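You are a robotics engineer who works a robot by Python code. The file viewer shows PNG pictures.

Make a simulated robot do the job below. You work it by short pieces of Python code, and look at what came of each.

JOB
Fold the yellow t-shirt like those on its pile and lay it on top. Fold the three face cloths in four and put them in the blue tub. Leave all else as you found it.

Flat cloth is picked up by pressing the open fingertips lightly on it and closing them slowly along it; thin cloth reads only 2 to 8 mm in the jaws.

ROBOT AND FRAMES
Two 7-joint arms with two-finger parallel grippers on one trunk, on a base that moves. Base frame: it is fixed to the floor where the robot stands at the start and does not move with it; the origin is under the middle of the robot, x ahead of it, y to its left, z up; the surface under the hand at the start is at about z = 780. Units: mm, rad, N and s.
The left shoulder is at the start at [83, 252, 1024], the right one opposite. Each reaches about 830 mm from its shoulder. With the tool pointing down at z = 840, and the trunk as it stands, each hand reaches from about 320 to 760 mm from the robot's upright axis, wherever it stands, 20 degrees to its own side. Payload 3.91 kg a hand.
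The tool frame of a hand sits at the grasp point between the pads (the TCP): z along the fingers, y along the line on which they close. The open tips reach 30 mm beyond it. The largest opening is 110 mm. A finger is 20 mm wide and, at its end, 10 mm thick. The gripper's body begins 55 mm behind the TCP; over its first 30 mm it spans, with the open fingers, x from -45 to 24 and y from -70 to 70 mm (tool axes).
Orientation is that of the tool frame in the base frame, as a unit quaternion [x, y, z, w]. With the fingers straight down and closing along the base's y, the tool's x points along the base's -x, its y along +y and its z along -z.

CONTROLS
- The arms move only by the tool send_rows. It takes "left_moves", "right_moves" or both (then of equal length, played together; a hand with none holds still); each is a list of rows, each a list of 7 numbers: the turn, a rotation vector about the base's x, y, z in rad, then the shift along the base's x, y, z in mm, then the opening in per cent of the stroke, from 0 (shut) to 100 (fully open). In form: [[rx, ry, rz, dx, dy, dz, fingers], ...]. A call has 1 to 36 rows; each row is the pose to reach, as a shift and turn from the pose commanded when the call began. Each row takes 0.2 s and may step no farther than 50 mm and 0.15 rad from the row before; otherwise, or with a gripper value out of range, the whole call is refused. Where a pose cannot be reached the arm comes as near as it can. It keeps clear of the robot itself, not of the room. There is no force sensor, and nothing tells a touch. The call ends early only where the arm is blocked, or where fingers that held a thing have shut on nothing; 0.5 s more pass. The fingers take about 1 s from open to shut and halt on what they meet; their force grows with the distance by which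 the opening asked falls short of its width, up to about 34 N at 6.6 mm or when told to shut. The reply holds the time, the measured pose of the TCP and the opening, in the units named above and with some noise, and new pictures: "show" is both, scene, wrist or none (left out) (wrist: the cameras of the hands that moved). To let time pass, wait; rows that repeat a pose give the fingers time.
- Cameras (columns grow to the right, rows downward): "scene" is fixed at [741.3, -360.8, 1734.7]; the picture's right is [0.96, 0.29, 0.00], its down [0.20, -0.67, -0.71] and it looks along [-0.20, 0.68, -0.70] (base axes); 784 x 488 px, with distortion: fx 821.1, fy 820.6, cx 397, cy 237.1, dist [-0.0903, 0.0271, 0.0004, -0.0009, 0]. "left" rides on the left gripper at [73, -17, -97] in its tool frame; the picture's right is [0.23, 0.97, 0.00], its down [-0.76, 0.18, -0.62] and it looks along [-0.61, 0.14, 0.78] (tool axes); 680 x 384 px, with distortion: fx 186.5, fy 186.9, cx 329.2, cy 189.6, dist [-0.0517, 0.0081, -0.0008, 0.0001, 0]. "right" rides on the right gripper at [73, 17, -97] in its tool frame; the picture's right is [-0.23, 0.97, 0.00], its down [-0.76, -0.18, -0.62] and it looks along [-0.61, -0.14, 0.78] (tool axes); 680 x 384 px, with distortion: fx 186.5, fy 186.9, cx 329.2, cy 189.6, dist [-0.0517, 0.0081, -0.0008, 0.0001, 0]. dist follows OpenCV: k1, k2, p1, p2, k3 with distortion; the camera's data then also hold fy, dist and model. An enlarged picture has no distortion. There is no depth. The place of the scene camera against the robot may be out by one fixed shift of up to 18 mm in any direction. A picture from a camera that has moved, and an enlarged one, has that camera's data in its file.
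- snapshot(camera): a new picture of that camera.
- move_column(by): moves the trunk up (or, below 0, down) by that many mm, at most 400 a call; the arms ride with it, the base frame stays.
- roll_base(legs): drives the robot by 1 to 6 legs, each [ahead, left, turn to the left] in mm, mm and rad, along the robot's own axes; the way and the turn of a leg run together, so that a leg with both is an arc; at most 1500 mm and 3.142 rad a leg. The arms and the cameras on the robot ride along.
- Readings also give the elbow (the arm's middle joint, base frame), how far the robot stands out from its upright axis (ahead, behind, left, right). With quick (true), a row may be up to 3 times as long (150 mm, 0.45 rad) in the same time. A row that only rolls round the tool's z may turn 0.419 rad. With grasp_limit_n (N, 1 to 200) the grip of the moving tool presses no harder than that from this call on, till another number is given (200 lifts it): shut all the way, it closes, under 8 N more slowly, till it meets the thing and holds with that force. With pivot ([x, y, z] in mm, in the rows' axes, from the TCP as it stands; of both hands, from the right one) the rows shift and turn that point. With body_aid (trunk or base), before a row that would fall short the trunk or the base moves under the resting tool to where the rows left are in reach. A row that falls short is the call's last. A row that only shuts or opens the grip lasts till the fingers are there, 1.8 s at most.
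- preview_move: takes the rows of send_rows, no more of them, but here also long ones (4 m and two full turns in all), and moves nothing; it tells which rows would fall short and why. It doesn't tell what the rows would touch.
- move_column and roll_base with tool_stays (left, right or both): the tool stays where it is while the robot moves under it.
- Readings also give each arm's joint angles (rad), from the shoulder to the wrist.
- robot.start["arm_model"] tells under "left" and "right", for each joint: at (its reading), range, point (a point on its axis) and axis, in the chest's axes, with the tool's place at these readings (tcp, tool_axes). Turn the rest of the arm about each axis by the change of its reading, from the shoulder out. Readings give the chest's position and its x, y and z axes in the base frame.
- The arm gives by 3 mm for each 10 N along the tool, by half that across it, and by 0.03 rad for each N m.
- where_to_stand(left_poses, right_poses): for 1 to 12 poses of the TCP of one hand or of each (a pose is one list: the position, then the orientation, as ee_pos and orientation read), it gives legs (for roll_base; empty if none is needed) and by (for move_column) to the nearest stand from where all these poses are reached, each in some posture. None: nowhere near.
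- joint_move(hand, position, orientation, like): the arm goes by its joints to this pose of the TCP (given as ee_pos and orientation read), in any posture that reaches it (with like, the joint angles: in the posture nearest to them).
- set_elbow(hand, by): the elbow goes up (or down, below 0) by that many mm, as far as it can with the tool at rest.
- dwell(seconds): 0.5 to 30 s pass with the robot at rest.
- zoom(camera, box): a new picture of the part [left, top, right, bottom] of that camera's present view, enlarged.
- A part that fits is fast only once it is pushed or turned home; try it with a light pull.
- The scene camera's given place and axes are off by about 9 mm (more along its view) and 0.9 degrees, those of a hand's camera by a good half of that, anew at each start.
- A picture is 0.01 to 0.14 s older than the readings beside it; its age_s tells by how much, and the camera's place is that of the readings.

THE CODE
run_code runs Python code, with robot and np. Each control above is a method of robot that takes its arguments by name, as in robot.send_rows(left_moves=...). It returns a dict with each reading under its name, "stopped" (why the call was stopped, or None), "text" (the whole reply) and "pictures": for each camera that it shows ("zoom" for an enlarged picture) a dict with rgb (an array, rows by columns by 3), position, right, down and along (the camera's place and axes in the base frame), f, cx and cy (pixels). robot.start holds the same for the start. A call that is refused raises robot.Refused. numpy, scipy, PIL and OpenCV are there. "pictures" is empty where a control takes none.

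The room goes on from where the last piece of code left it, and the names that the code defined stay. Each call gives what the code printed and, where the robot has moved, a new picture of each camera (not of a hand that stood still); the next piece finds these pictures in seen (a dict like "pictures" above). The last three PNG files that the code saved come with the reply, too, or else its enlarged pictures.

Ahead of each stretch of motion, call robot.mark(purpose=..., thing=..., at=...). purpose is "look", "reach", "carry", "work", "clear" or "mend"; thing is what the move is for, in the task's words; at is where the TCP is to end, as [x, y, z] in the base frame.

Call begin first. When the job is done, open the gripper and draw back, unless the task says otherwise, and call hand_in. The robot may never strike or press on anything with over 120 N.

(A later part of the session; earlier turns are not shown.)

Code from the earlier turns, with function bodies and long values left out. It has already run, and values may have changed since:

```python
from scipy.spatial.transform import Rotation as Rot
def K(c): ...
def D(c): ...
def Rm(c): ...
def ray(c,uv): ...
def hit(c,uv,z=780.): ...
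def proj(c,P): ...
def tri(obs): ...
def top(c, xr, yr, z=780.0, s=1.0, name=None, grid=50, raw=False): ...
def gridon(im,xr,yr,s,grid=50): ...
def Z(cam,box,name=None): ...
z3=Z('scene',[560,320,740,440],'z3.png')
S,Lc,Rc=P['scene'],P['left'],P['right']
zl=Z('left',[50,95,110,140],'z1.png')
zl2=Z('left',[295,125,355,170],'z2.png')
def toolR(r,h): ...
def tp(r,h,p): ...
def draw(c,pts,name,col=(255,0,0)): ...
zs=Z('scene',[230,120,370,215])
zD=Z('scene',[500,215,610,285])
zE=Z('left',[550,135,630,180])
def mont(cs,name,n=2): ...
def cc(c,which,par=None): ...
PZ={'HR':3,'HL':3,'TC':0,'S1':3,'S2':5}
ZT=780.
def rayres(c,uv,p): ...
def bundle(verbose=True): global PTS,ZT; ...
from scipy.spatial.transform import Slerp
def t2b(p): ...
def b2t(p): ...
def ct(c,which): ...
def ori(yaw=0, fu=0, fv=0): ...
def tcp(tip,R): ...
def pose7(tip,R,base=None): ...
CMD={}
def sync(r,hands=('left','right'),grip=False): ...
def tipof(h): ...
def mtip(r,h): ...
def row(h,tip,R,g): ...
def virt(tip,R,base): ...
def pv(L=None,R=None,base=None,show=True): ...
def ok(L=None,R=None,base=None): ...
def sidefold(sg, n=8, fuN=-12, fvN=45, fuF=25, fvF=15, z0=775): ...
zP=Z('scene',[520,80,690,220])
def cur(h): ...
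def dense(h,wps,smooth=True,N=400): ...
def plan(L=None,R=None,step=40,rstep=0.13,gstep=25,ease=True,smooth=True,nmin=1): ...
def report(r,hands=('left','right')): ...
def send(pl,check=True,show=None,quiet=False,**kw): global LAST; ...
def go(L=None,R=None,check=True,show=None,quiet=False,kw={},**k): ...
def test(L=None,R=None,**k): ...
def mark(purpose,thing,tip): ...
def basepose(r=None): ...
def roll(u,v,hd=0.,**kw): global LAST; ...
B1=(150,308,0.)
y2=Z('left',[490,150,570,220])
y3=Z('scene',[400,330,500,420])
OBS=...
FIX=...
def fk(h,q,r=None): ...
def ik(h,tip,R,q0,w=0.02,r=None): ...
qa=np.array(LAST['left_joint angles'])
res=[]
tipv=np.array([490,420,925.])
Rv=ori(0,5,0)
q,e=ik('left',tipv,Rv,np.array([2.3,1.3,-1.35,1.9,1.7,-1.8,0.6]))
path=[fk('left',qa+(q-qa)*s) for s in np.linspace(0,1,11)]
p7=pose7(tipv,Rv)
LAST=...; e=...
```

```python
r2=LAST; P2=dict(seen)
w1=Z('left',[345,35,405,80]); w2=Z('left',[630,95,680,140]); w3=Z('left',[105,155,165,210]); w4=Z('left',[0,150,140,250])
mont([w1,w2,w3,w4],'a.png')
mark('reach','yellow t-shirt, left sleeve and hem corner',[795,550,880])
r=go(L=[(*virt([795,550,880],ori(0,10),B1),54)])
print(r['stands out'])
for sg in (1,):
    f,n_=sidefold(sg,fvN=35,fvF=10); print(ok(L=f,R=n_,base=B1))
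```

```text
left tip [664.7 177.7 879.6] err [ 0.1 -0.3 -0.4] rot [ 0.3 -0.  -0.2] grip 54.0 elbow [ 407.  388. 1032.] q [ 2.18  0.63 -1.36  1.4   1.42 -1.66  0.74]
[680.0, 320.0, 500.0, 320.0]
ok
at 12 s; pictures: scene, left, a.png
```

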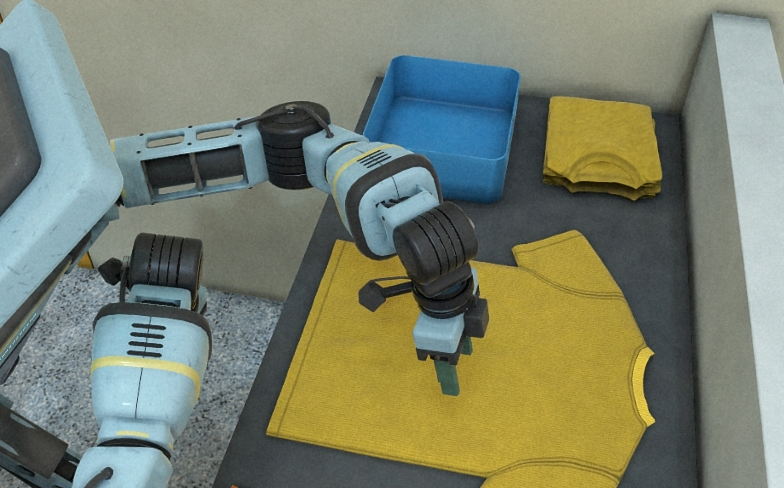

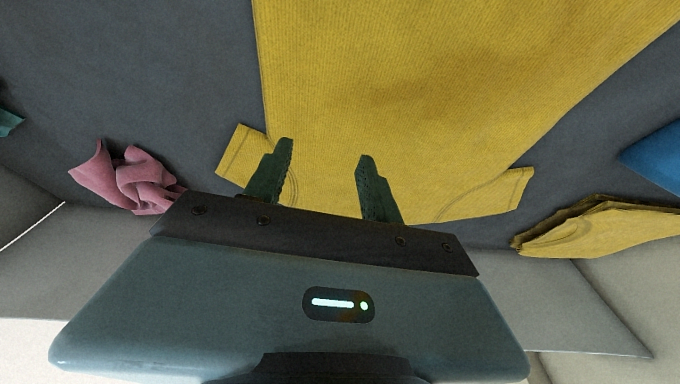

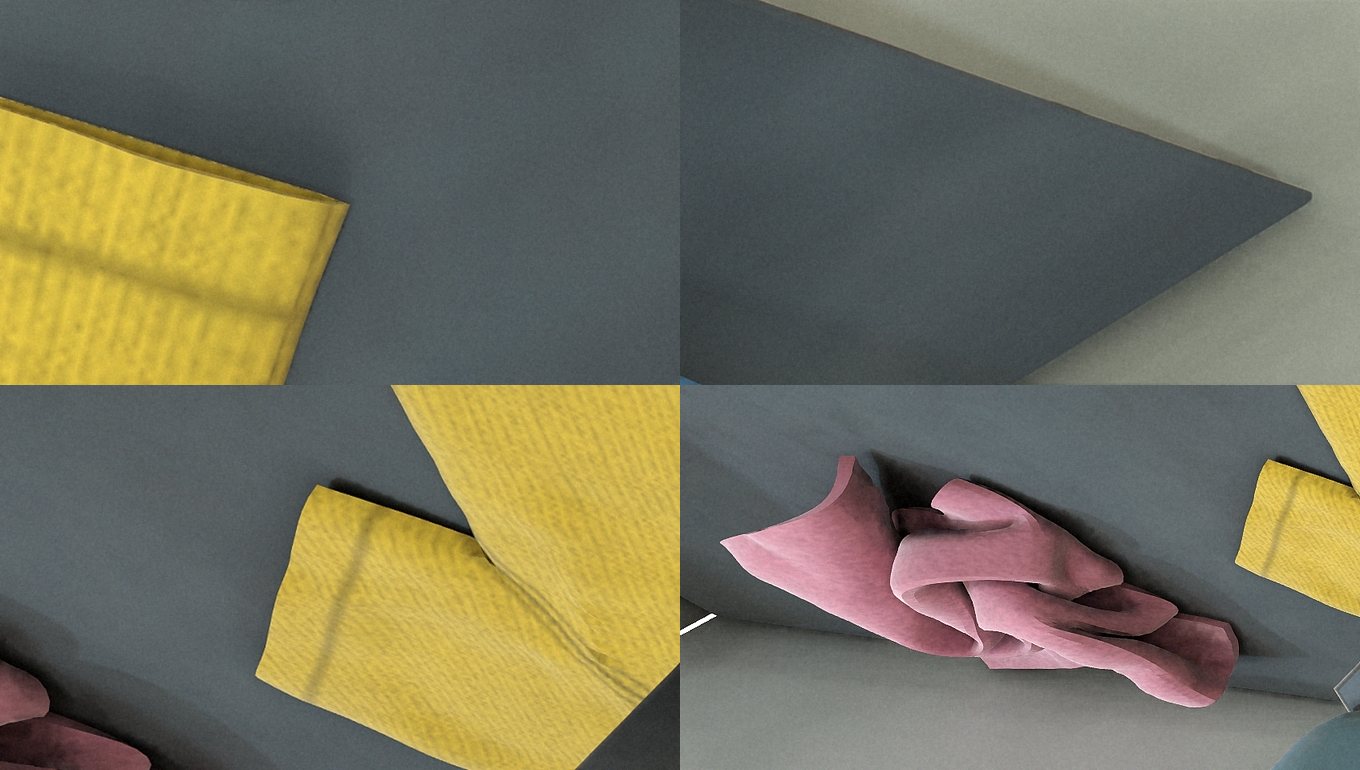

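```python
r3=LAST; P3=dict(seen)
x1=Z('left',[490,150,570,220]); x2=Z('scene',[400,330,500,420]); x3=Z('left',[200,110,290,200])
mont([x1,x2,x3],'a.png')
mark('reach','yellow t-shirt, left sleeve and hem corner',[795,550,880])
r=roll(*B1)
```

```text
base [ 1.47698e+02  3.08618e+02 -2.00000e-03] None [670.0, 320.0, 500.0, 320.0]
left tip [793.3 544.6 880. ] err [ 0.2 -4.7 -0. ] rot [ 0.1 -0.1 -0.4] grip 54.0 elbow [ 518.  732. 1032.] q [ 2.18  0.63 -1.36  1.4   1.42 -1.66  0.74]
right tip [444.8 446.9 865.3] err [-0.1 -3.1  0.3] rot [-0.2 -0.  -0.2] grip 50.2 elbow [ 551.  149. 1026.] q [ 2.16 -0.2  -1.4   1.67 -1.36  1.69 -1.23]
at 16 s; pictures: scene, right, left, a.png
```

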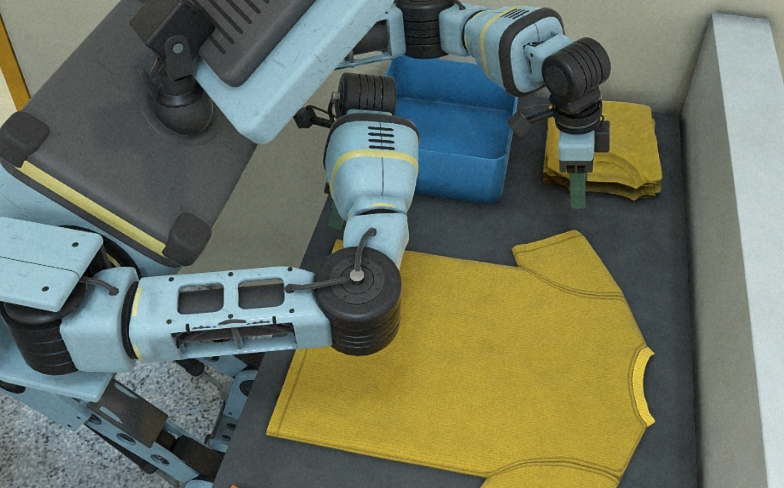

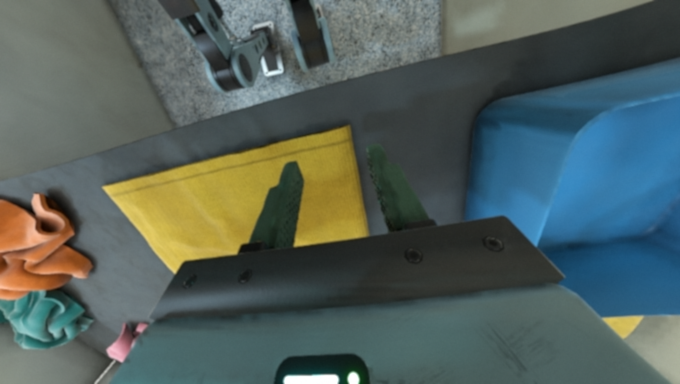

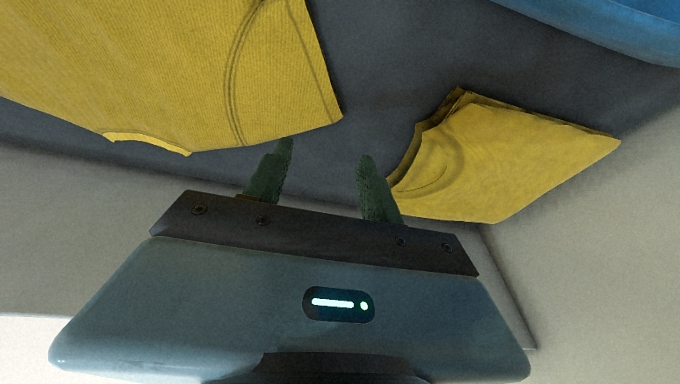

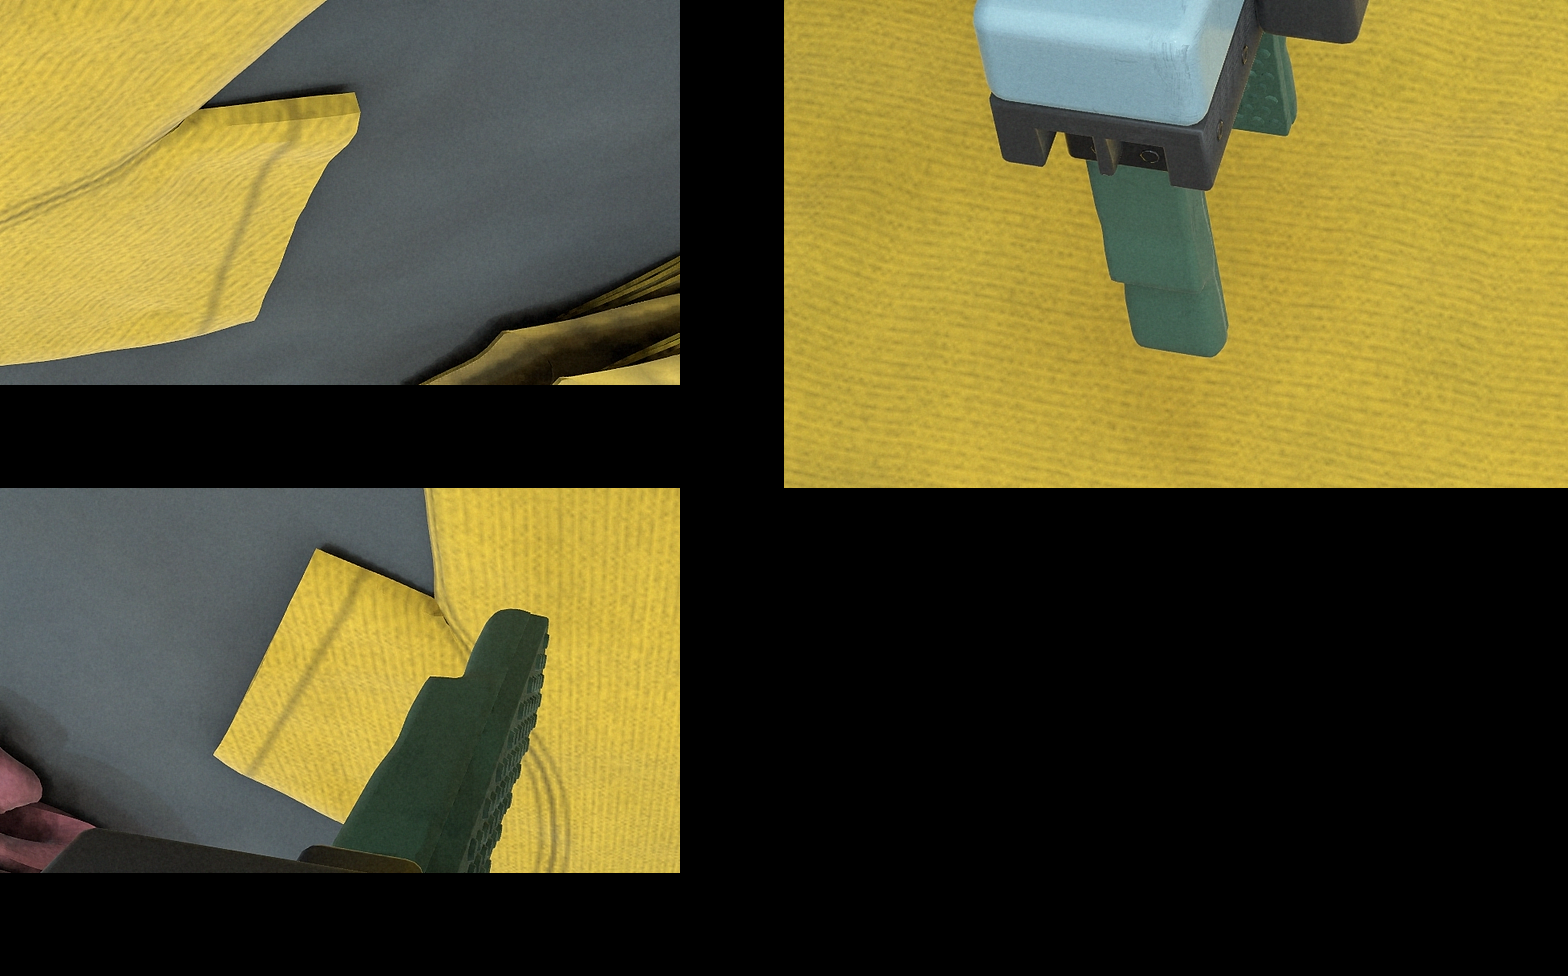

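```python
r4=LAST; P4=dict(seen); sync(r4)
a1=Z('left',[300,85,380,135]); a2=Z('right',[315,105,385,150]); a3=Z('right',[75,160,145,210]); a4=Z('scene',[540,160,620,220]); a5=Z('left',[85,115,205,175]); a6=Z('left',[380,70,640,230])
mont([a1,a2,a3,a4],'a.png'); mont([a5,a6],'b.png')
print(proj(cc(a4,'scene'),tp(r4,'left',[[sx*10,sy*27,30] for sx in(-1,1) for sy in(-1,1)])))
```

```text
[[437.85631894 385.66770515]
 [456.61255523 194.1223484 ]
 [327.41949992 382.08465665]
 [349.29995375 191.46639403]]
at 16 s; pictures: a.png, b.png
```

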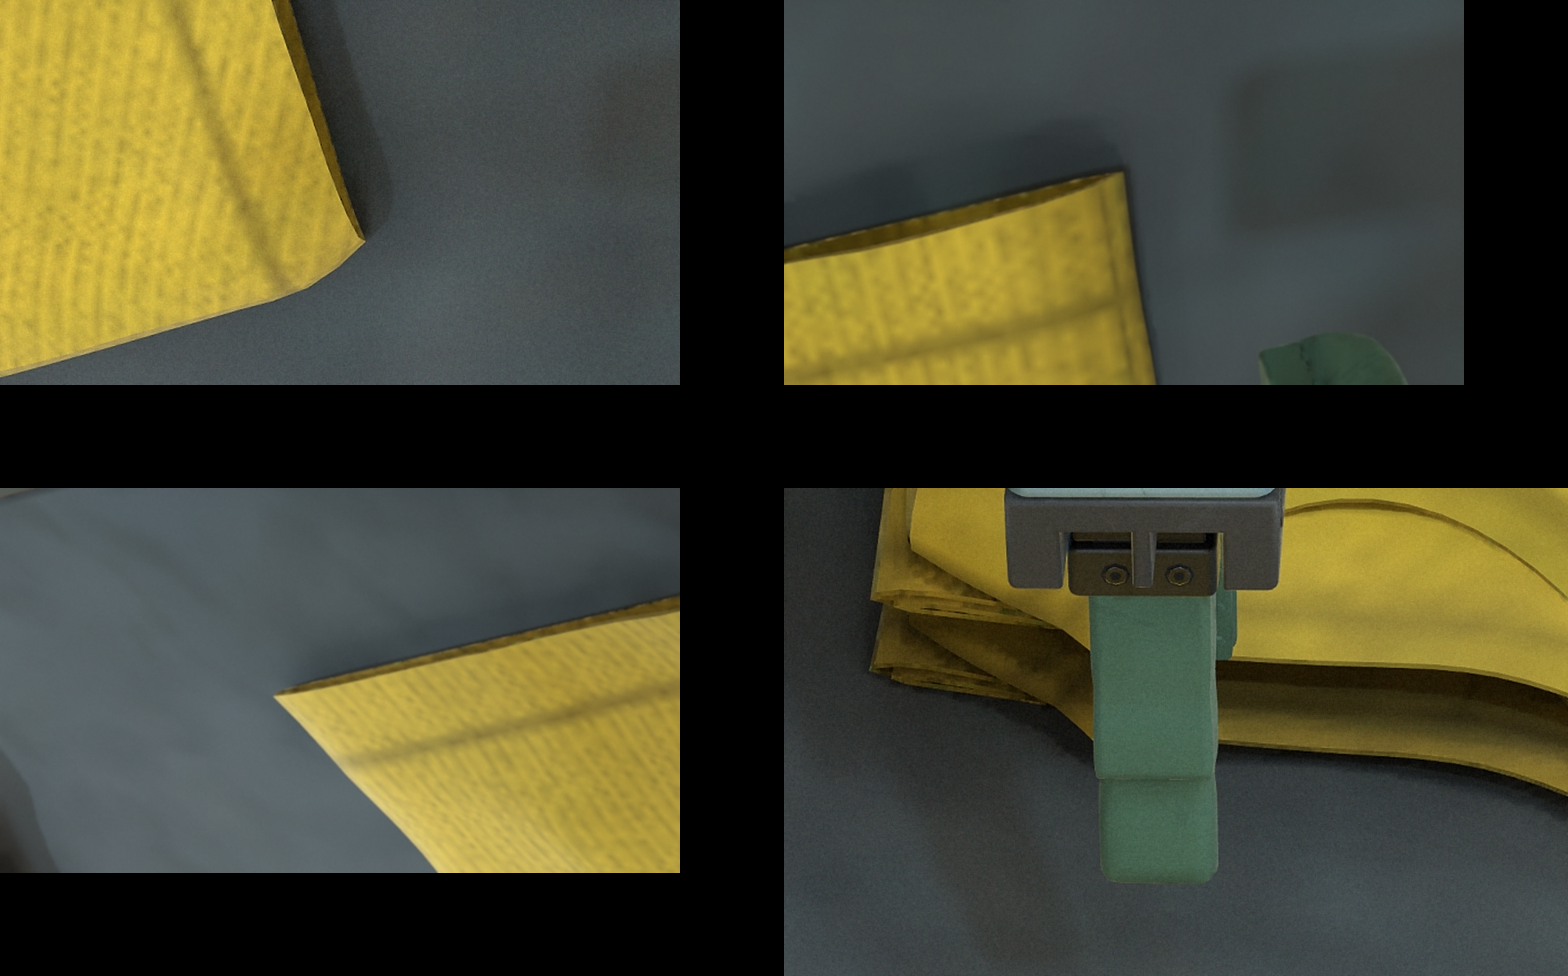

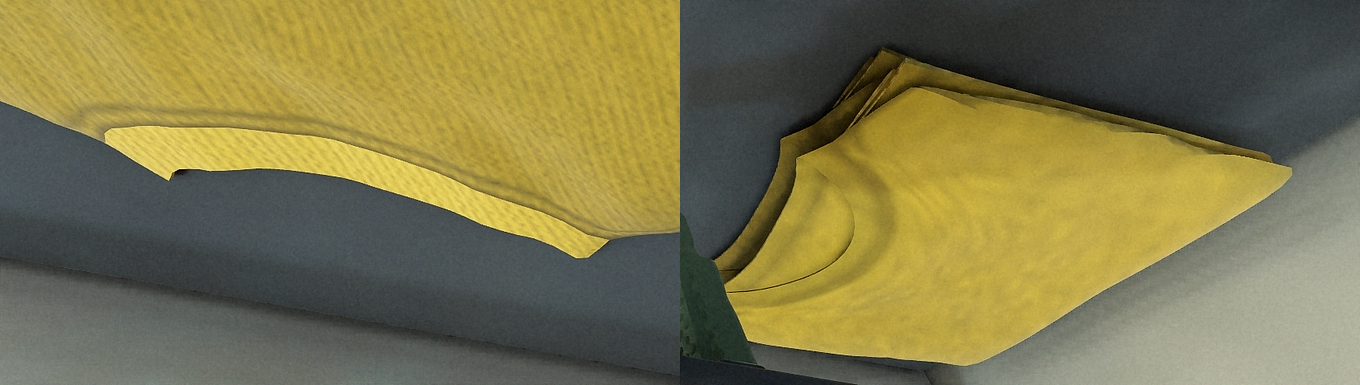

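```python
old=[zl,zl2,zE,y2]
OBS=[(n,cn,c,uv,(7 if any(c is o for o in old) else s)) for n,cn,c,uv,s in OBS if n!='S2']
FIX=[(cn,c,uv,p,(9 if (c is zs or c is y3) else s)) for cn,c,uv,p,s in FIX]
OBS+=[('HL','left',w1,(349,204),2.5),('TC','left',w2,(1314-680,195),5),('S1','left',x1,(355,92),3),
      ('HL','right',a2,(1124-784,171),2),('HR','right',a3,(274,695-488),2.5),('S2','left',a1,(365,241),2),('S2','scene',zD,(1310-784,592-488),3),('S2','left',x1,(256,320),5),
      ('R2','left',x3,(213,755-488),2),('R2','left',w3,(256,676-385),3),('R1','left',x3,(317,548-488),2),('R1','left',w3,(317,485-385),3),
      ('P1','left',a6,(797-680,157),2),('P1','scene',zP,(278,358),1),('P2','left',a6,(919-680,87),2),('P2','scene',zP,(188,305),1),
      ('P3','left',a6,(884-680,48),2),('P3','scene',zP,(173,356),1),('P4','left',a6,(1291-680,168),4),('P4','scene',zP,(205,62),3),
      ('P5','left',a6,(968-680,364),5),('P5','scene',zP,(548,95),4),
      ('CL','left',a5,(585,258),2.5),('CL','scene',z3,(405,135),1),('CR','left',a5,(168,180),3),('CR','scene',z3,(409,407),1)]
PZ.update(R1=3,R2=4,S2=4)
FIX+=[('scene',x2,(1289-784,135),tp(r3,'left',[-10,27,30])[0],3.),('scene',x2,(1228-784,331),tp(r3,'left',[-10,-27,30])[0],3.),
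      ('scene',a4,(1232-784,660-488),tp(r4,'left',[-10,27,30])[0],3.)]
bundle(False)
for k,v in PTS.items(): print(k,b2t(v).round(1))
print('direct',hit(ct(a1,'left'),(365,241),ZT+4),hit(ct(a2,'right'),(340,171),ZT+3))
```

```text
scene [-0.66 -0.18 -0.44] [ 7.1  7.  21.5]
left [-0.44 -0.07 -0.24] [ 1.9  2.9 -3.1]
right [ 0.22  0.08 -0.25] [-2.5 -2.2  8.4]
ZT 778.0081883162119 cost 17.414992602943492
{'CL': [894.1, 425.4, 775.5], 'CR': [904.5, 311.8, 775.1], 'HL': [386.3, 502.6, 780.7], 'HR': [421.2, 137.6, 781.7], 'P1': [727.5, 725.7, 802.6], 'P2': [679.1, 748.9, 805.7], 'P3': [676.3, 742.3, 776.6], 'P4': [651.9, 971.4, 794.2], 'P5': [834.9, 973.8, 809.9], 'R1': [696.8, 130.0, 780.7], 'R2': [799.2, 76.9, 781.8], 'S1': [657.2, 561.7, 781.2], 'S2': [747.9, 635.4, 782.1], 'TC': [302.6, 956.9, 777.8]}
CL [929.7 340.5 775.5]
CR [929.6 226.5 775.1]
HL [431.3 464.5 780.7]
HR [432.1  97.9 781.7]
P1 [791.7 655.  802.6]
P2 [745.7 682.6 805.7]
P3 [742.4 676.3 776.6]
P4 [739.3 906.7 794.2]
P5 [921.7 892.1 809.9]
R1 [705.9  64.7 780.7]
R2 [802.9   2.4 781.8]
S1 [706.5 498.2 781.2]
S2 [803.7 563.2 782.1]
TC [390.2 924.7 777.8]
direct [804.3177638  563.52536908 782.00818832] [431.13486473 466.37899175 781.00818832]
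at 16 s; pictures: none, as the robot has not moved
```

```python
def roll(u,v,hd=0.,**kw):
    global LAST
    b=basepose(); d=Rot.from_euler('z',-b[2]).apply([u-b[0],v-b[1],0]); a=hd-b[2]
    if abs(a)<0.012: a=0.
    if abs(a)>1e-3:
        M=np.array([[np.sin(a),-(1-np.cos(a))],[1-np.cos(a),np.sin(a)]])/a; d[:2]=np.linalg.solve(M,d[:2])
    r=robot.roll_base(legs=[[float(d[0]),float(d[1]),float(a)]],**kw); LAST=r; sync(r)
    print('base',basepose(r).round(3),r['stopped'],r['stands out']); report(r); return r
mark('reach','yellow t-shirt, left sleeve and hem corner',[800,554,778])
oL=ori(0,8); oR=ori(0,-10)
r=go(L=[([800,554,786],oL,54)],R=[([447,457,786],oR,50)],step=30)
```

```text
left tip [799.5 554.7 786.1] err [-0.5  0.7  0.1] rot [ 0.2 -0.1 -0.1] grip 54.0 elbow [516. 731. 987.] q [ 2.02  0.63 -1.38  1.35  1.34 -1.53  0.7 ]
right tip [447.1 457.3 786.5] err [0.1 0.3 0.5] rot [ 0.1 -0.   0.1] grip 50.2 elbow [548. 155. 988.] q [ 2.06 -0.22 -1.54  1.66 -1.51  1.58 -1.26]
at 17 s; pictures: scene, right, left
```

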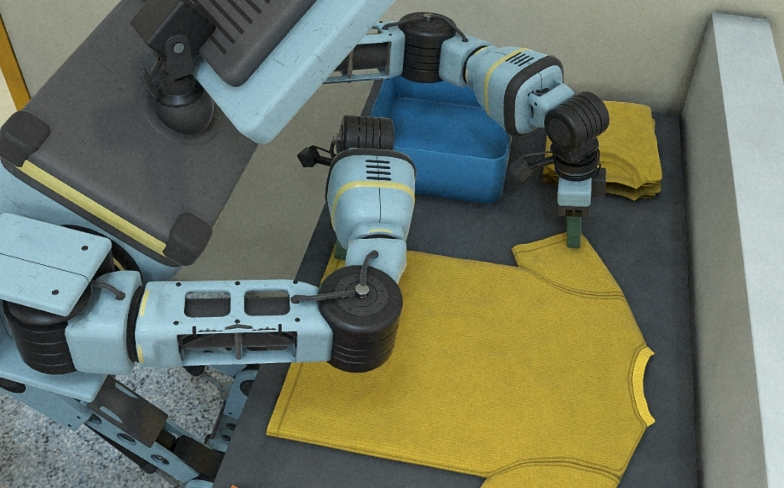

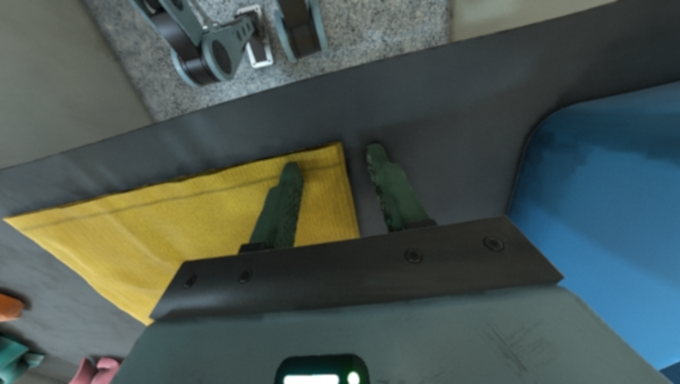

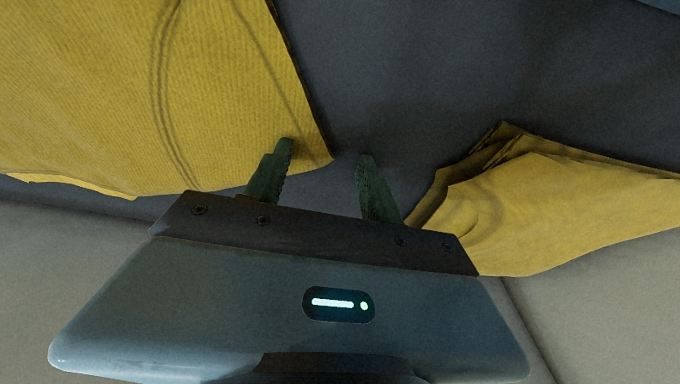

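```python
r5=LAST
b1=Z('left',[265,115,395,190]); b2=Z('right',[270,120,400,195]); b3=Z('scene',[540,205,620,265])
mont([b1,b2,b3],'a.png')
```

```text
at 17 s; pictures: a.png
```

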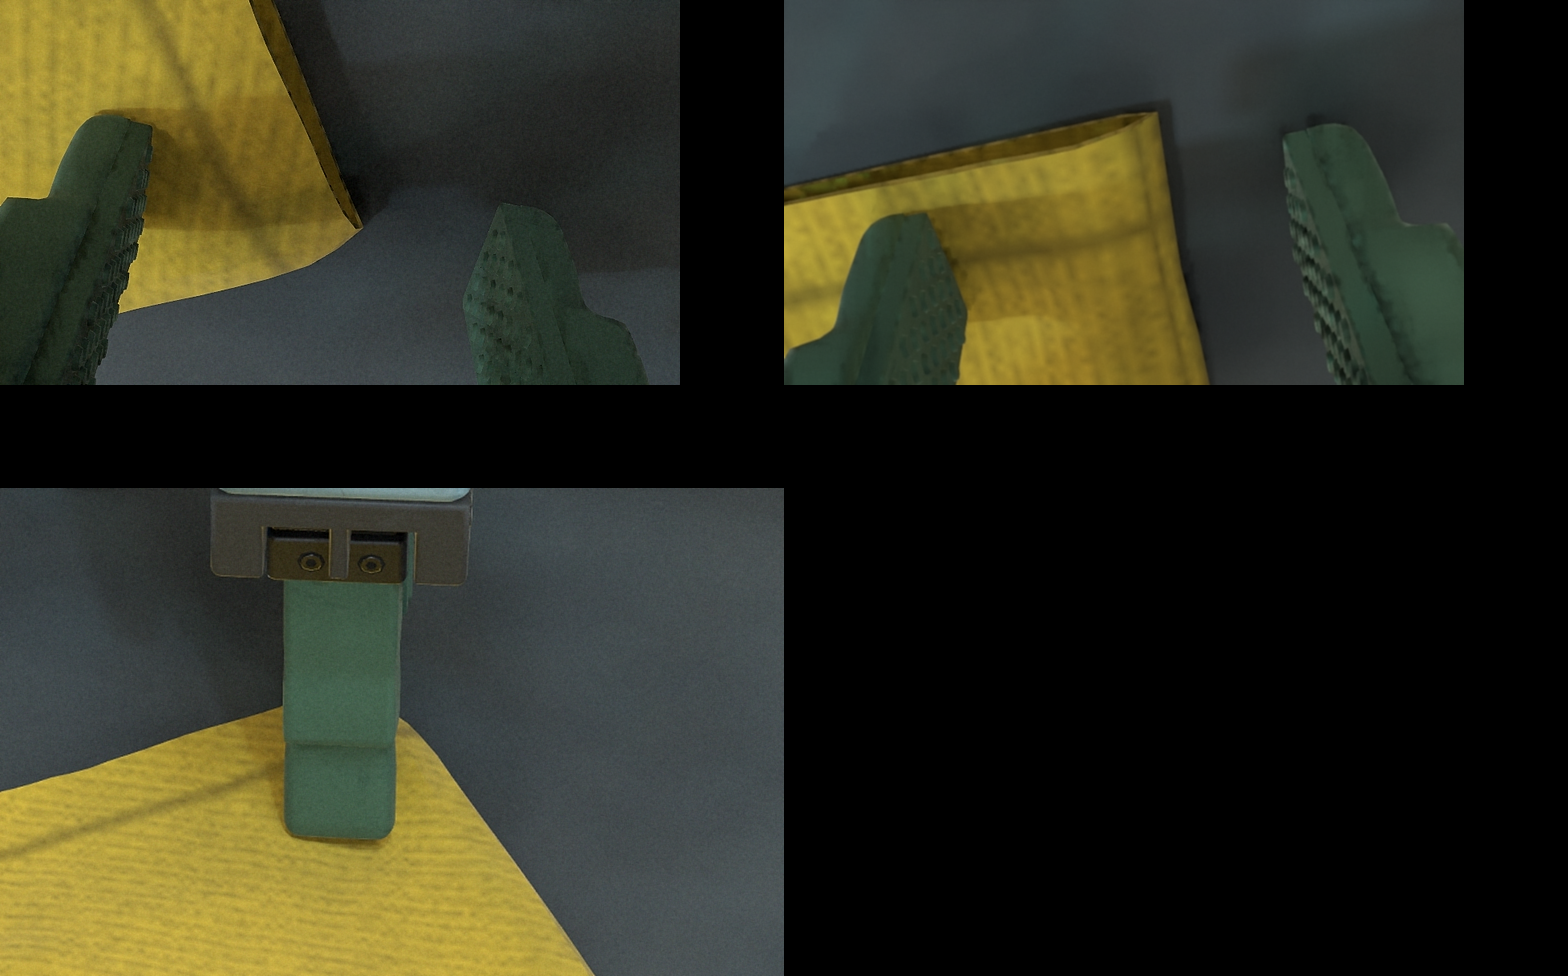

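```python
print(tri([(ct(a1,'left'),(365,241)),(ct(b1,'left'),(361,228))]),tri([(ct(a2,'right'),(340,171)),(ct(b2,'right'),(1157-784,112))]))
def press(hands,target=1.5,dz=2.5,zmin=768,verbose=True):
    done={h:False for h in hands}
    while not all(done.values()):
        pl={h:[(tipof(h)-[0,0,0 if done[h] else dz],CMD[h][1],CMD[h][2])] for h in hands}
        r=send(pl,check=False,quiet=True)
        for h in hands:
            e=mtip(r,h)[2]-tipof(h)[2]
            if verbose: print(h,round(tipof(h)[2],1),round(e,2),end=' | ')
            if e>=target or tipof(h)[2]-dz<zmin: done[h]=True
        if verbose: print()
    return r
r=go(L=[([800,554,782],oL,54)],R=[([447,457,782],oR,50)])
r=press(('left','right'),zmin=773)
report(r)
```

```text
(array([808.67717942, 564.32416243, 773.20413291]), [0.5, 0.5]) (array([430.06710173, 466.49994806, 789.86825727]), [0.4, 0.4])
left tip [799.6 554.7 781.7] err [-0.4  0.7 -0.3] rot [ 0.2 -0.2 -0.1] grip 54.0 elbow [516. 731. 989.] q [ 2.03  0.63 -1.42  1.35  1.35 -1.51  0.71]
right tip [447.4 457.2 785.3] err [0.4 0.2 3.3] rot [-0.2 -0.1 -0. ] grip 50.2 elbow [547. 156. 988.] q [ 2.06 -0.22 -1.55  1.66 -1.51  1.58 -1.27]
left 779.5 0.6 | right 779.5 5.54 | 
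left 777.0 2.81 | right 779.5 5.54 | 
left tip [799.8 554.5 779.8] err [-0.2  0.5  2.8] rot [-0.  -0.3 -0.2] grip 53.8 elbow [516. 731. 988.] q [ 2.03  0.63 -1.41  1.35  1.35 -1.5   0.71]
right tip [447.3 457.3 785. ] err [0.3 0.3 5.5] rot [-0.4 -0.2 -0. ] grip 50.2 elbow [547. 157. 988.] q [ 2.06 -0.22 -1.55  1.66 -1.51  1.58 -1.27]
at 19 s; pictures: scene, left
```

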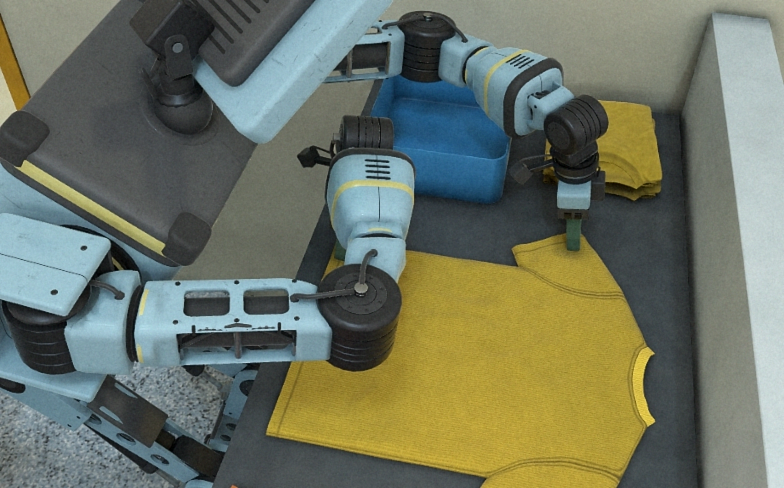

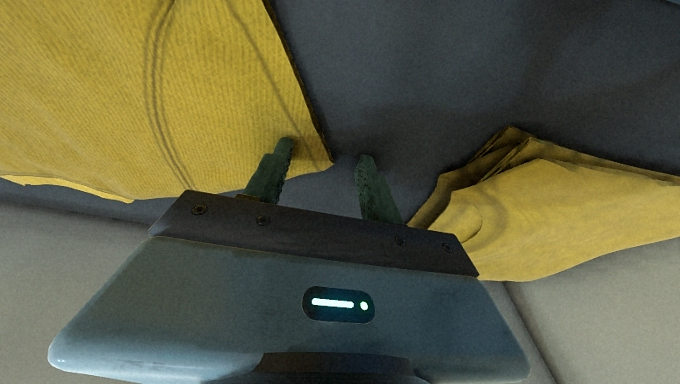

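```python
def pinch(spec,n=7,**kw):
    # spec: hand -> (z, shift of the TCP over the closing)
    pl={}
    for h,(z,sh) in spec.items():
        t0,o,g0=cur(h); t0=t0.copy(); t0[2]=z; sh=np.array(sh,float); w=[]
        for i in range(1,n+1):
            g=g0+(13-g0)*i/n; w.append((t0+sh*(g0-g)/(g0-5),o,g))
        w+=[(t0+sh,o,0.),(t0+sh,o,0.)]
        pl[h]=w
    return send(pl,check=False,**kw)
mark('work','yellow t-shirt, pinch the left side',[800,530,778])
r=pinch({'left':(778.3,[0,-23,0]),'right':(783.6,[0,-21,0])})
b1=Z('left',[250,100,400,190]); b2=Z('right',[260,110,410,200]); b3=Z('scene',[520,205,620,275])
mont([b1,b2,b3],'a.png')
```

```text
left tip [800.  532.6 780.4] err [0.  1.6 2.1] rot [-0.3 -0.3 -0.1] grip 2.9 elbow [523. 720. 986.] q [ 2.03  0.59 -1.41  1.34  1.34 -1.51  0.74]
right tip [446.4 437.7 785.3] err [-0.6  1.7  1.7] rot [-0.  -0.3 -0.1] grip 4.0 elbow [553. 137. 987.] q [ 2.06 -0.16 -1.55  1.74 -1.52  1.58 -1.24]
at 21 s; pictures: scene, right, left, a.png
```

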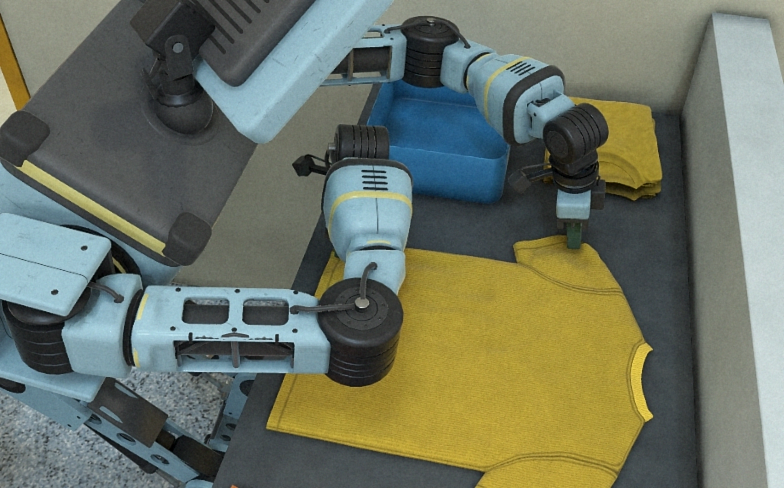

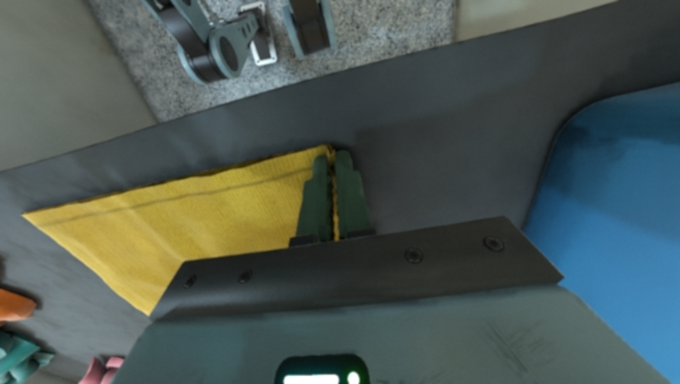

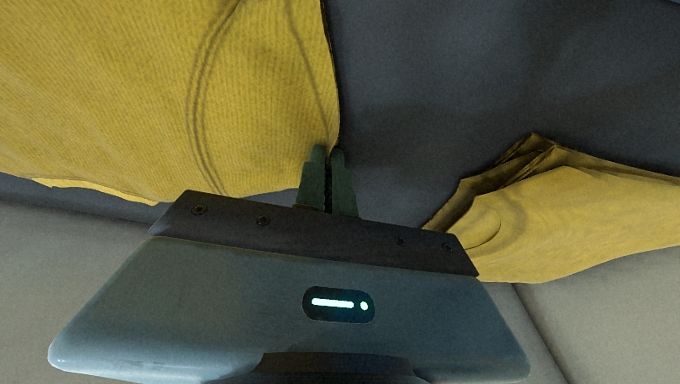

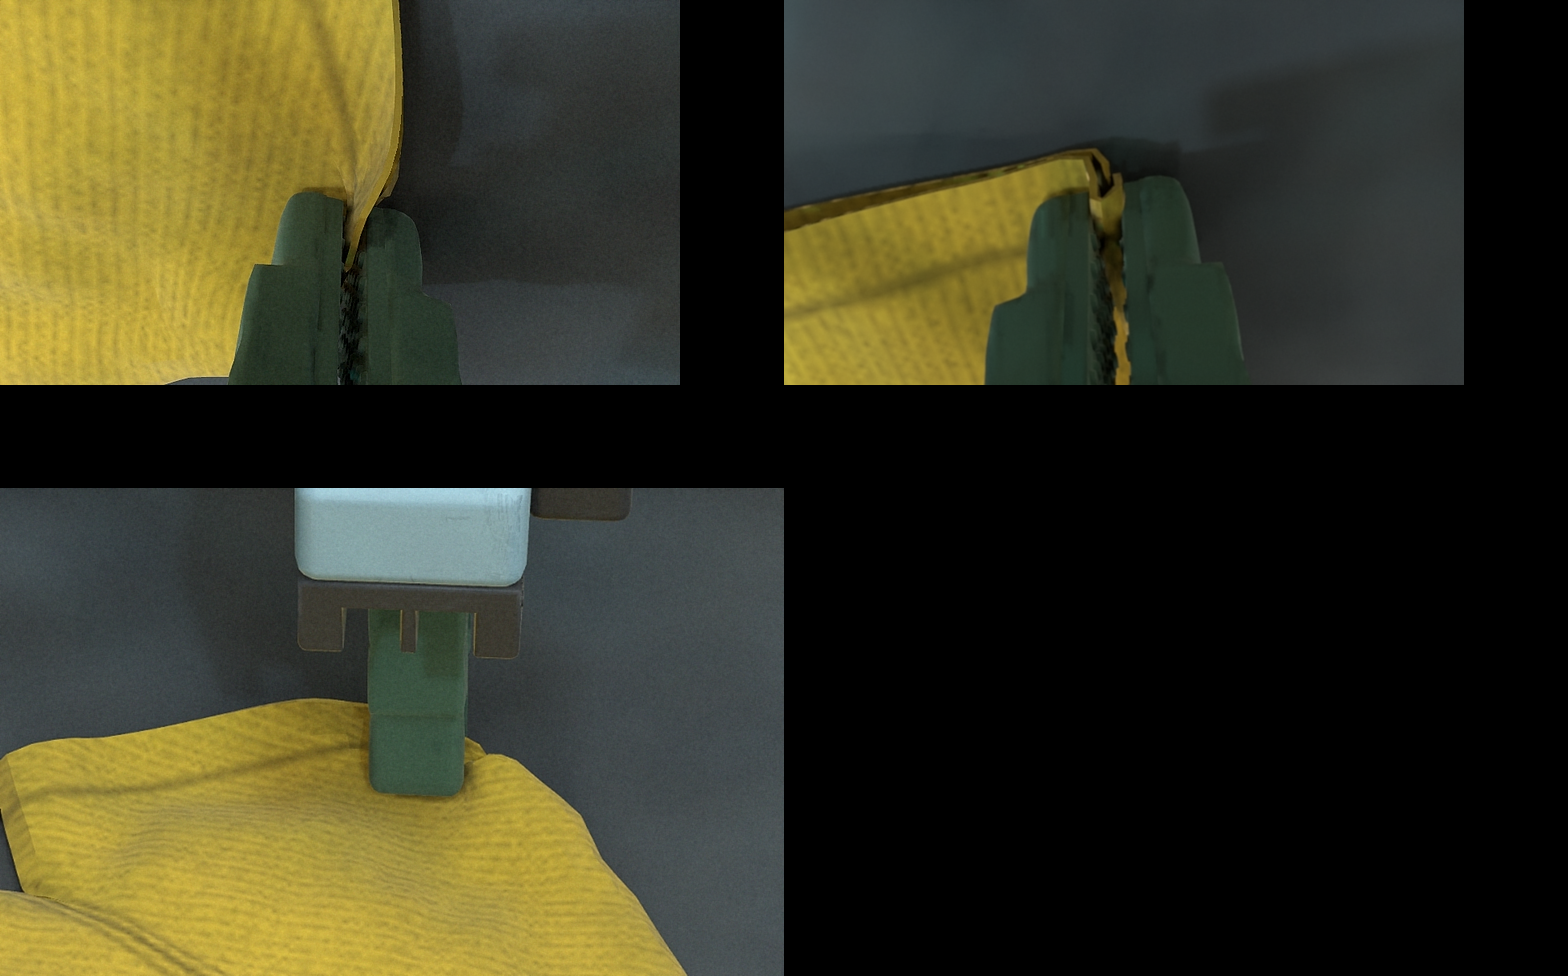

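```python
def stop(name='a.png',ur=(370,1000),vr=(0,700),z=None,s=1.5):
    c=robot.snapshot(camera='scene')['pictures']['scene']
    return top(ct(c,'scene'),ur,vr,z=(ZT+3 if z is None else z),s=s,name=name)
def szoom(u0,u1,v0,v1,z=None,name='a.png',s=2.5,grid=50):
    z=ZT+3 if z is None else z
    uv=proj(ct(S,'scene'),[[u,v,z] for u in(u0,u1) for v in(v0,v1)]); lo=np.clip(uv.min(0),0,[784,488]); hi=np.clip(uv.max(0),0,[784,488])
    c=Z('scene',[lo[0],lo[1],hi[0],hi[1]]); return c,top(ct(c,'scene'),(u0,u1),(v0,v1),z=z,s=s,name=name,grid=grid)
def htop(h,ur,vr,z=None,s=2.0,name=None):
    c=robot.snapshot(camera=h)['pictures'][h]
    return top(ct(c,h),ur,vr,z=(ZT+3 if z is None else z),s=s,name=name)
_=stop()
def arc(p0,p1,H,o0,o1,g=0.,n=10,s0=0.,s1=1.):
    sl=Slerp([0,1],Rot.from_matrix([o0,o1])); p0=np.array(p0,float); p1=np.array(p1,float); w=[]
    for s in np.linspace(s0,s1,n+1)[1:]:
        c=(1-np.cos(np.pi*s))/2
        w.append((p0+(p1-p0)*c+[0,0,H*np.sin(np.pi*s)],sl(min(1,s)).as_matrix(),g))
    return w
pL0=tipof('left').copy(); pR0=tipof('right').copy()
WL=arc(pL0,[800,255,797],112,oL,ori(0,22,15)); WR=arc(pR0,[446,350,799],36,oR,ori(0,-10,40))
pl=test(L=WL,R=WR,step=22)
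```

```text
20 rows: every row is in reach
at 21 s; pictures: scene, a.png
```

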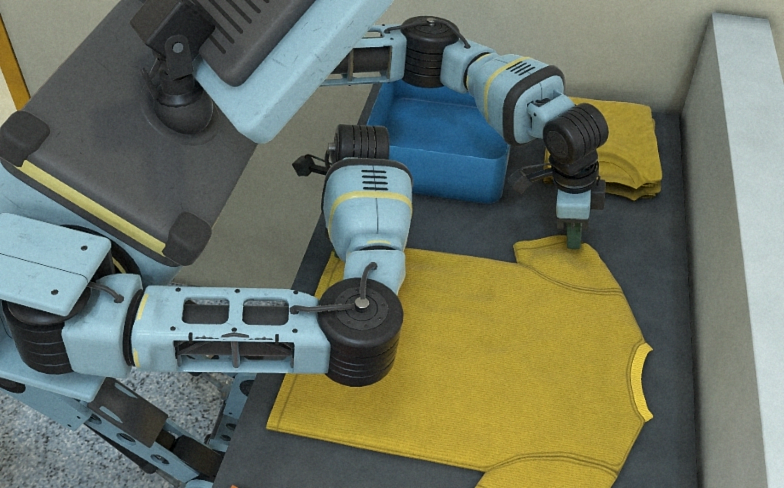

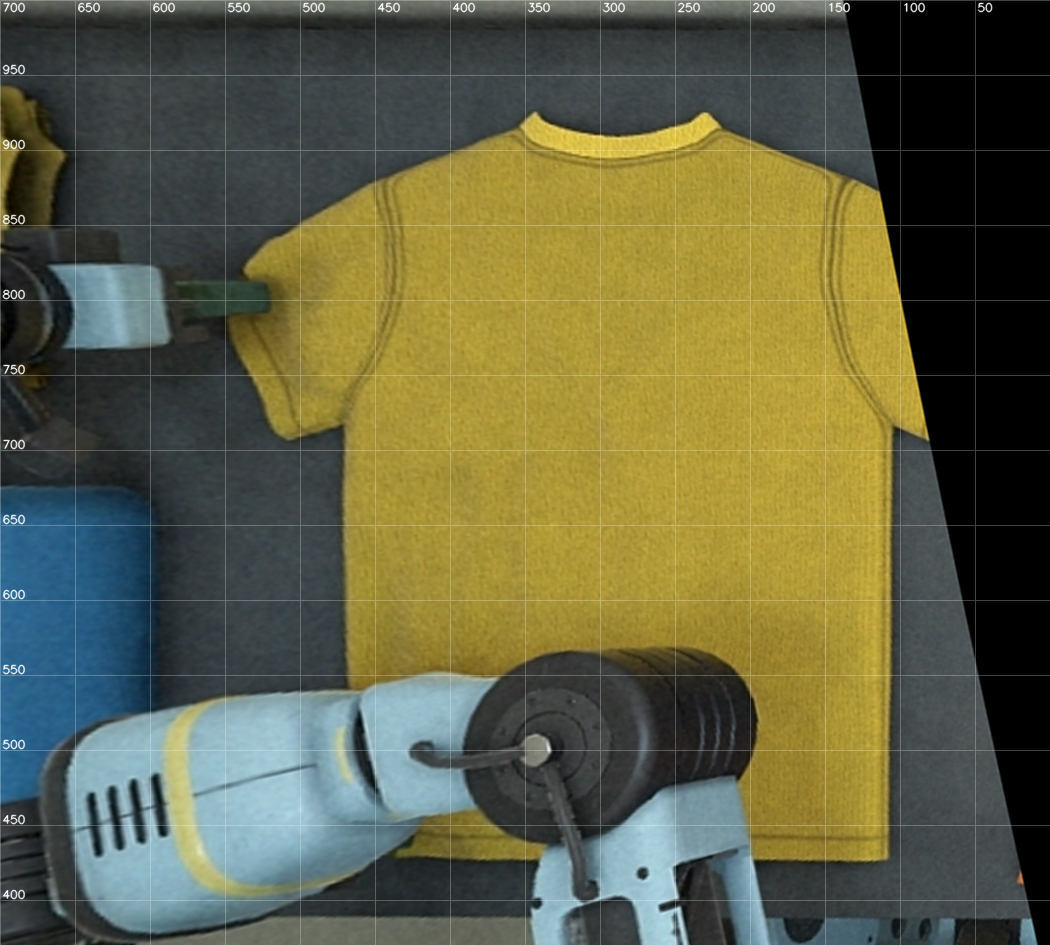

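```python
mark('work','yellow t-shirt, fold the left side in',[800,250,797])
oL1=ori(0,22,15); oR1=ori(0,-10,40)
r=go(L=arc(pL0,[800,249,797],115,oL,oL1,s1=0.75),R=arc(pR0,[446,350,799],38,oR,oR1,s1=0.75),step=22)
_=stop()
```

```text
left tip [800.3 291.3 874.5] err [ 0.3  1.  -1. ] rot [ 0.2 -0.  -0.2] grip 2.7 elbow [ 560.  504. 1047.] q [ 2.23 -0.08 -1.48  1.    1.19 -1.69  1.03]
right tip [446.3 363.2 822.9] err [ 0.2  0.7 -0.7] rot [-0.1  0.1  0.1] grip 4.0 elbow [539. -41. 940.] q [ 1.88  0.38 -1.36  2.28 -1.69  1.26 -1.29]
at 25 s; pictures: scene, right, left, a.png
```

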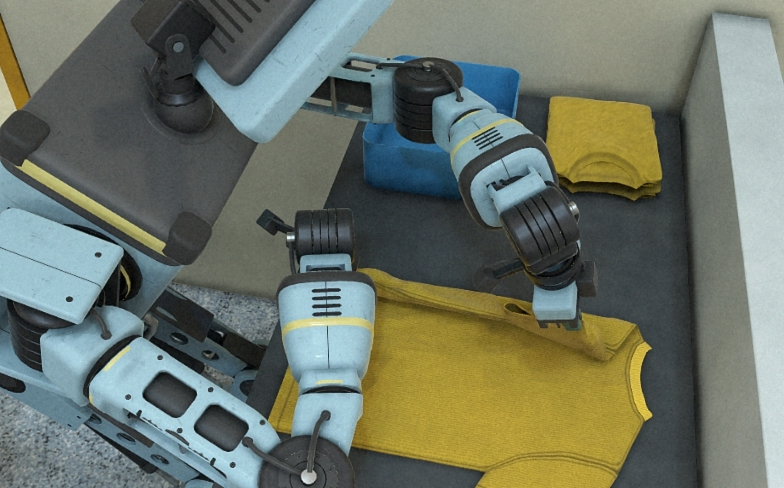

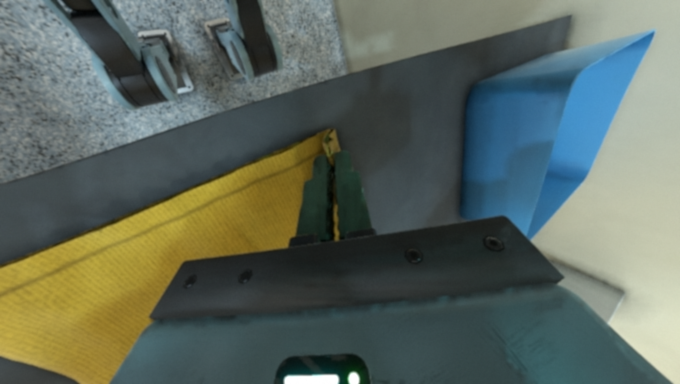

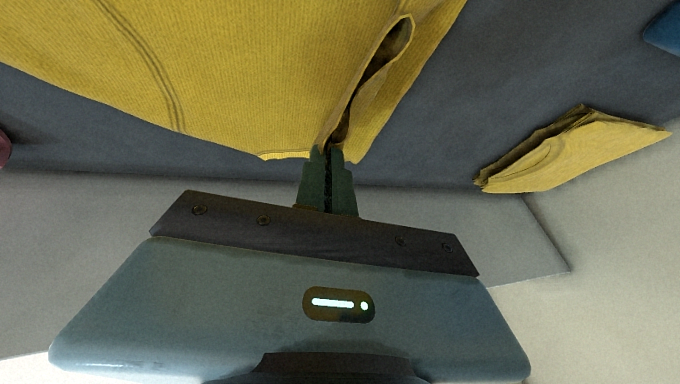

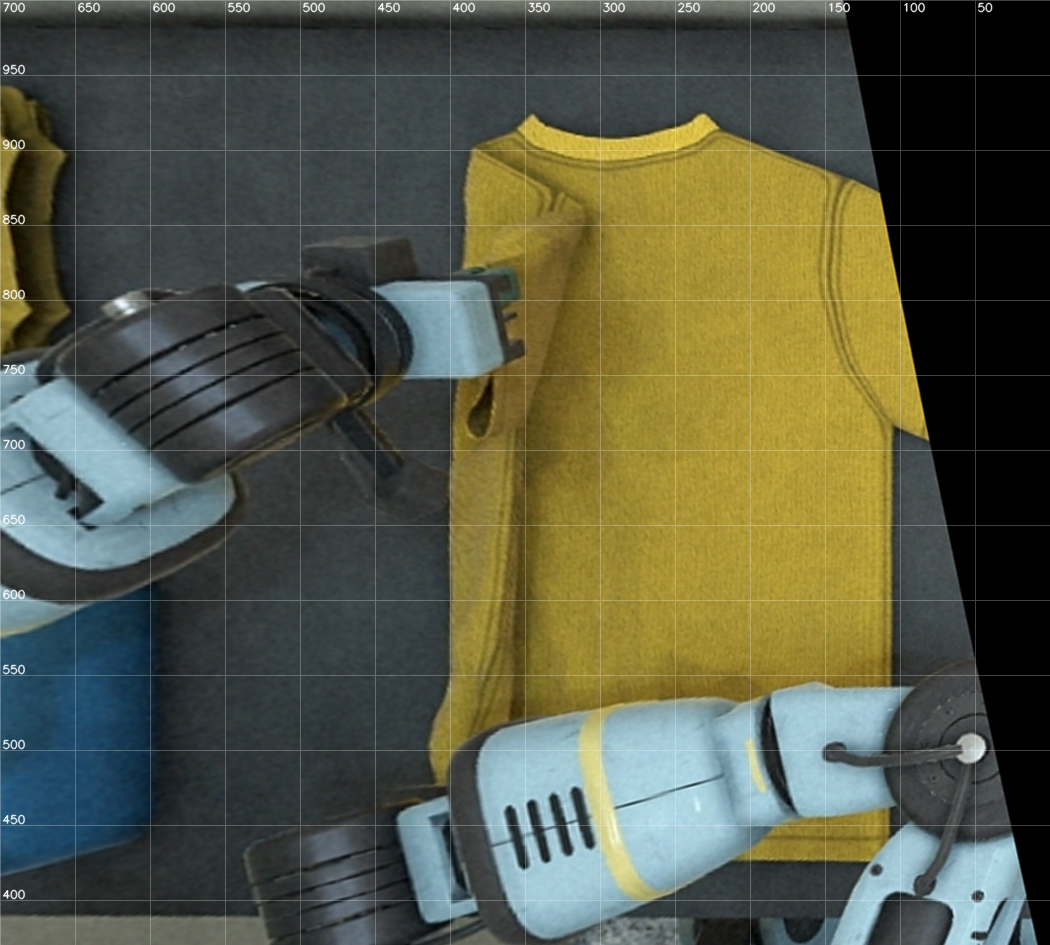

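```python
r=go(L=[([800,265,836],ori(0,21,15),0),([800,249,800],ori(0,22,18),0)],R=[([446,348,814],ori(0,-10,38),0),([446,336,800],ori(0,-10,44),0)],step=20)
_=stop()
b1=Z('left',[200,0,500,190]); b2=Z('right',[230,80,430,200]); mont([b1,b2],'b.png')
```

```text
NOT SENT: left hand would fall short: row 5, 6 (row 5: the arm would meet the robot's body; short by 3.0 mm and 0.0 rad; no clear posture reaches the last pose from here; it does with the base 100.0 mm ahead and 0.0 to the left; it does with the tool turned by [-0.244, 0.0, -0.105] rad about the base axes; with body_aid the robot looks for a place from which the rows are in reach)
Traceback (most recent call last):
  File "code29", line 2, in <module>
    r=go(L=[([800,265,836],ori(0,21,15),0),([800,249,800],ori(0,22,18),0)],R=[([446,348,814],ori(0,-10,38),0),([446,336,800],ori(0,-10,44),0)],step=20)
  File "code13", line 49, in go
    def go(L=None,R=None,check=True,show=None,quiet=False,kw={},**k): return send(plan(L,R,**k),check,show,quiet,**kw)
                                                                             ~~~~^^^^^^^^^^^^^^^^^^^^^^^^^^^^^^^^^^^^^
  File "code13", line 40, in send
    if not p['text'].startswith('every row'): print('NOT SENT:',p['text']); raise RuntimeError('preview')
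                                                                            ^^^^^^^^^^^^^^^^^^^^^^^^^^^^^
RuntimeError: preview
at 25 s; pictures: scene
```

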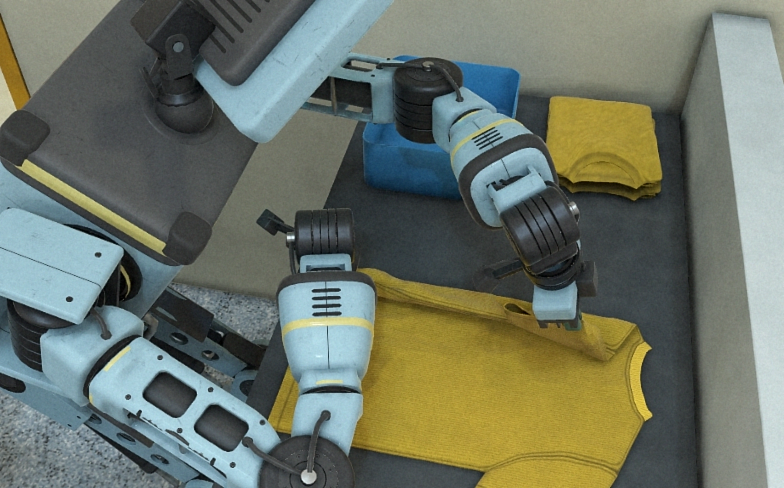

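```python
r=go(L=[([800,265,836],ori(0,22,13),0),([800,249,800],ori(0,24,13),0)],R=[([446,348,814],ori(0,-10,38),0),([446,336,800],ori(0,-10,44),0)],step=20)
_=stop()
b1=Z('left',[200,0,500,190]); b2=Z('right',[230,80,430,200]); mont([b1,b2],'b.png')
```

```text
left tip [800.4 249.4 799.6] err [ 0.4  0.4 -0.4] rot [-0.   0.2  0.1] grip 2.7 elbow [ 552.  465. 1008.] q [ 2.13 -0.2  -1.6   0.92  1.07 -1.56  1.13]
right tip [446.3 336.1 799.9] err [ 0.3  0.1 -0.1] rot [-0.  -0.   0.3] grip 4.0 elbow [ 484. -118.  894.] q [ 1.68  0.64 -1.34  2.4  -1.8   1.02 -1.48]
at 27 s; pictures: scene, right, left, a.png, b.png
```

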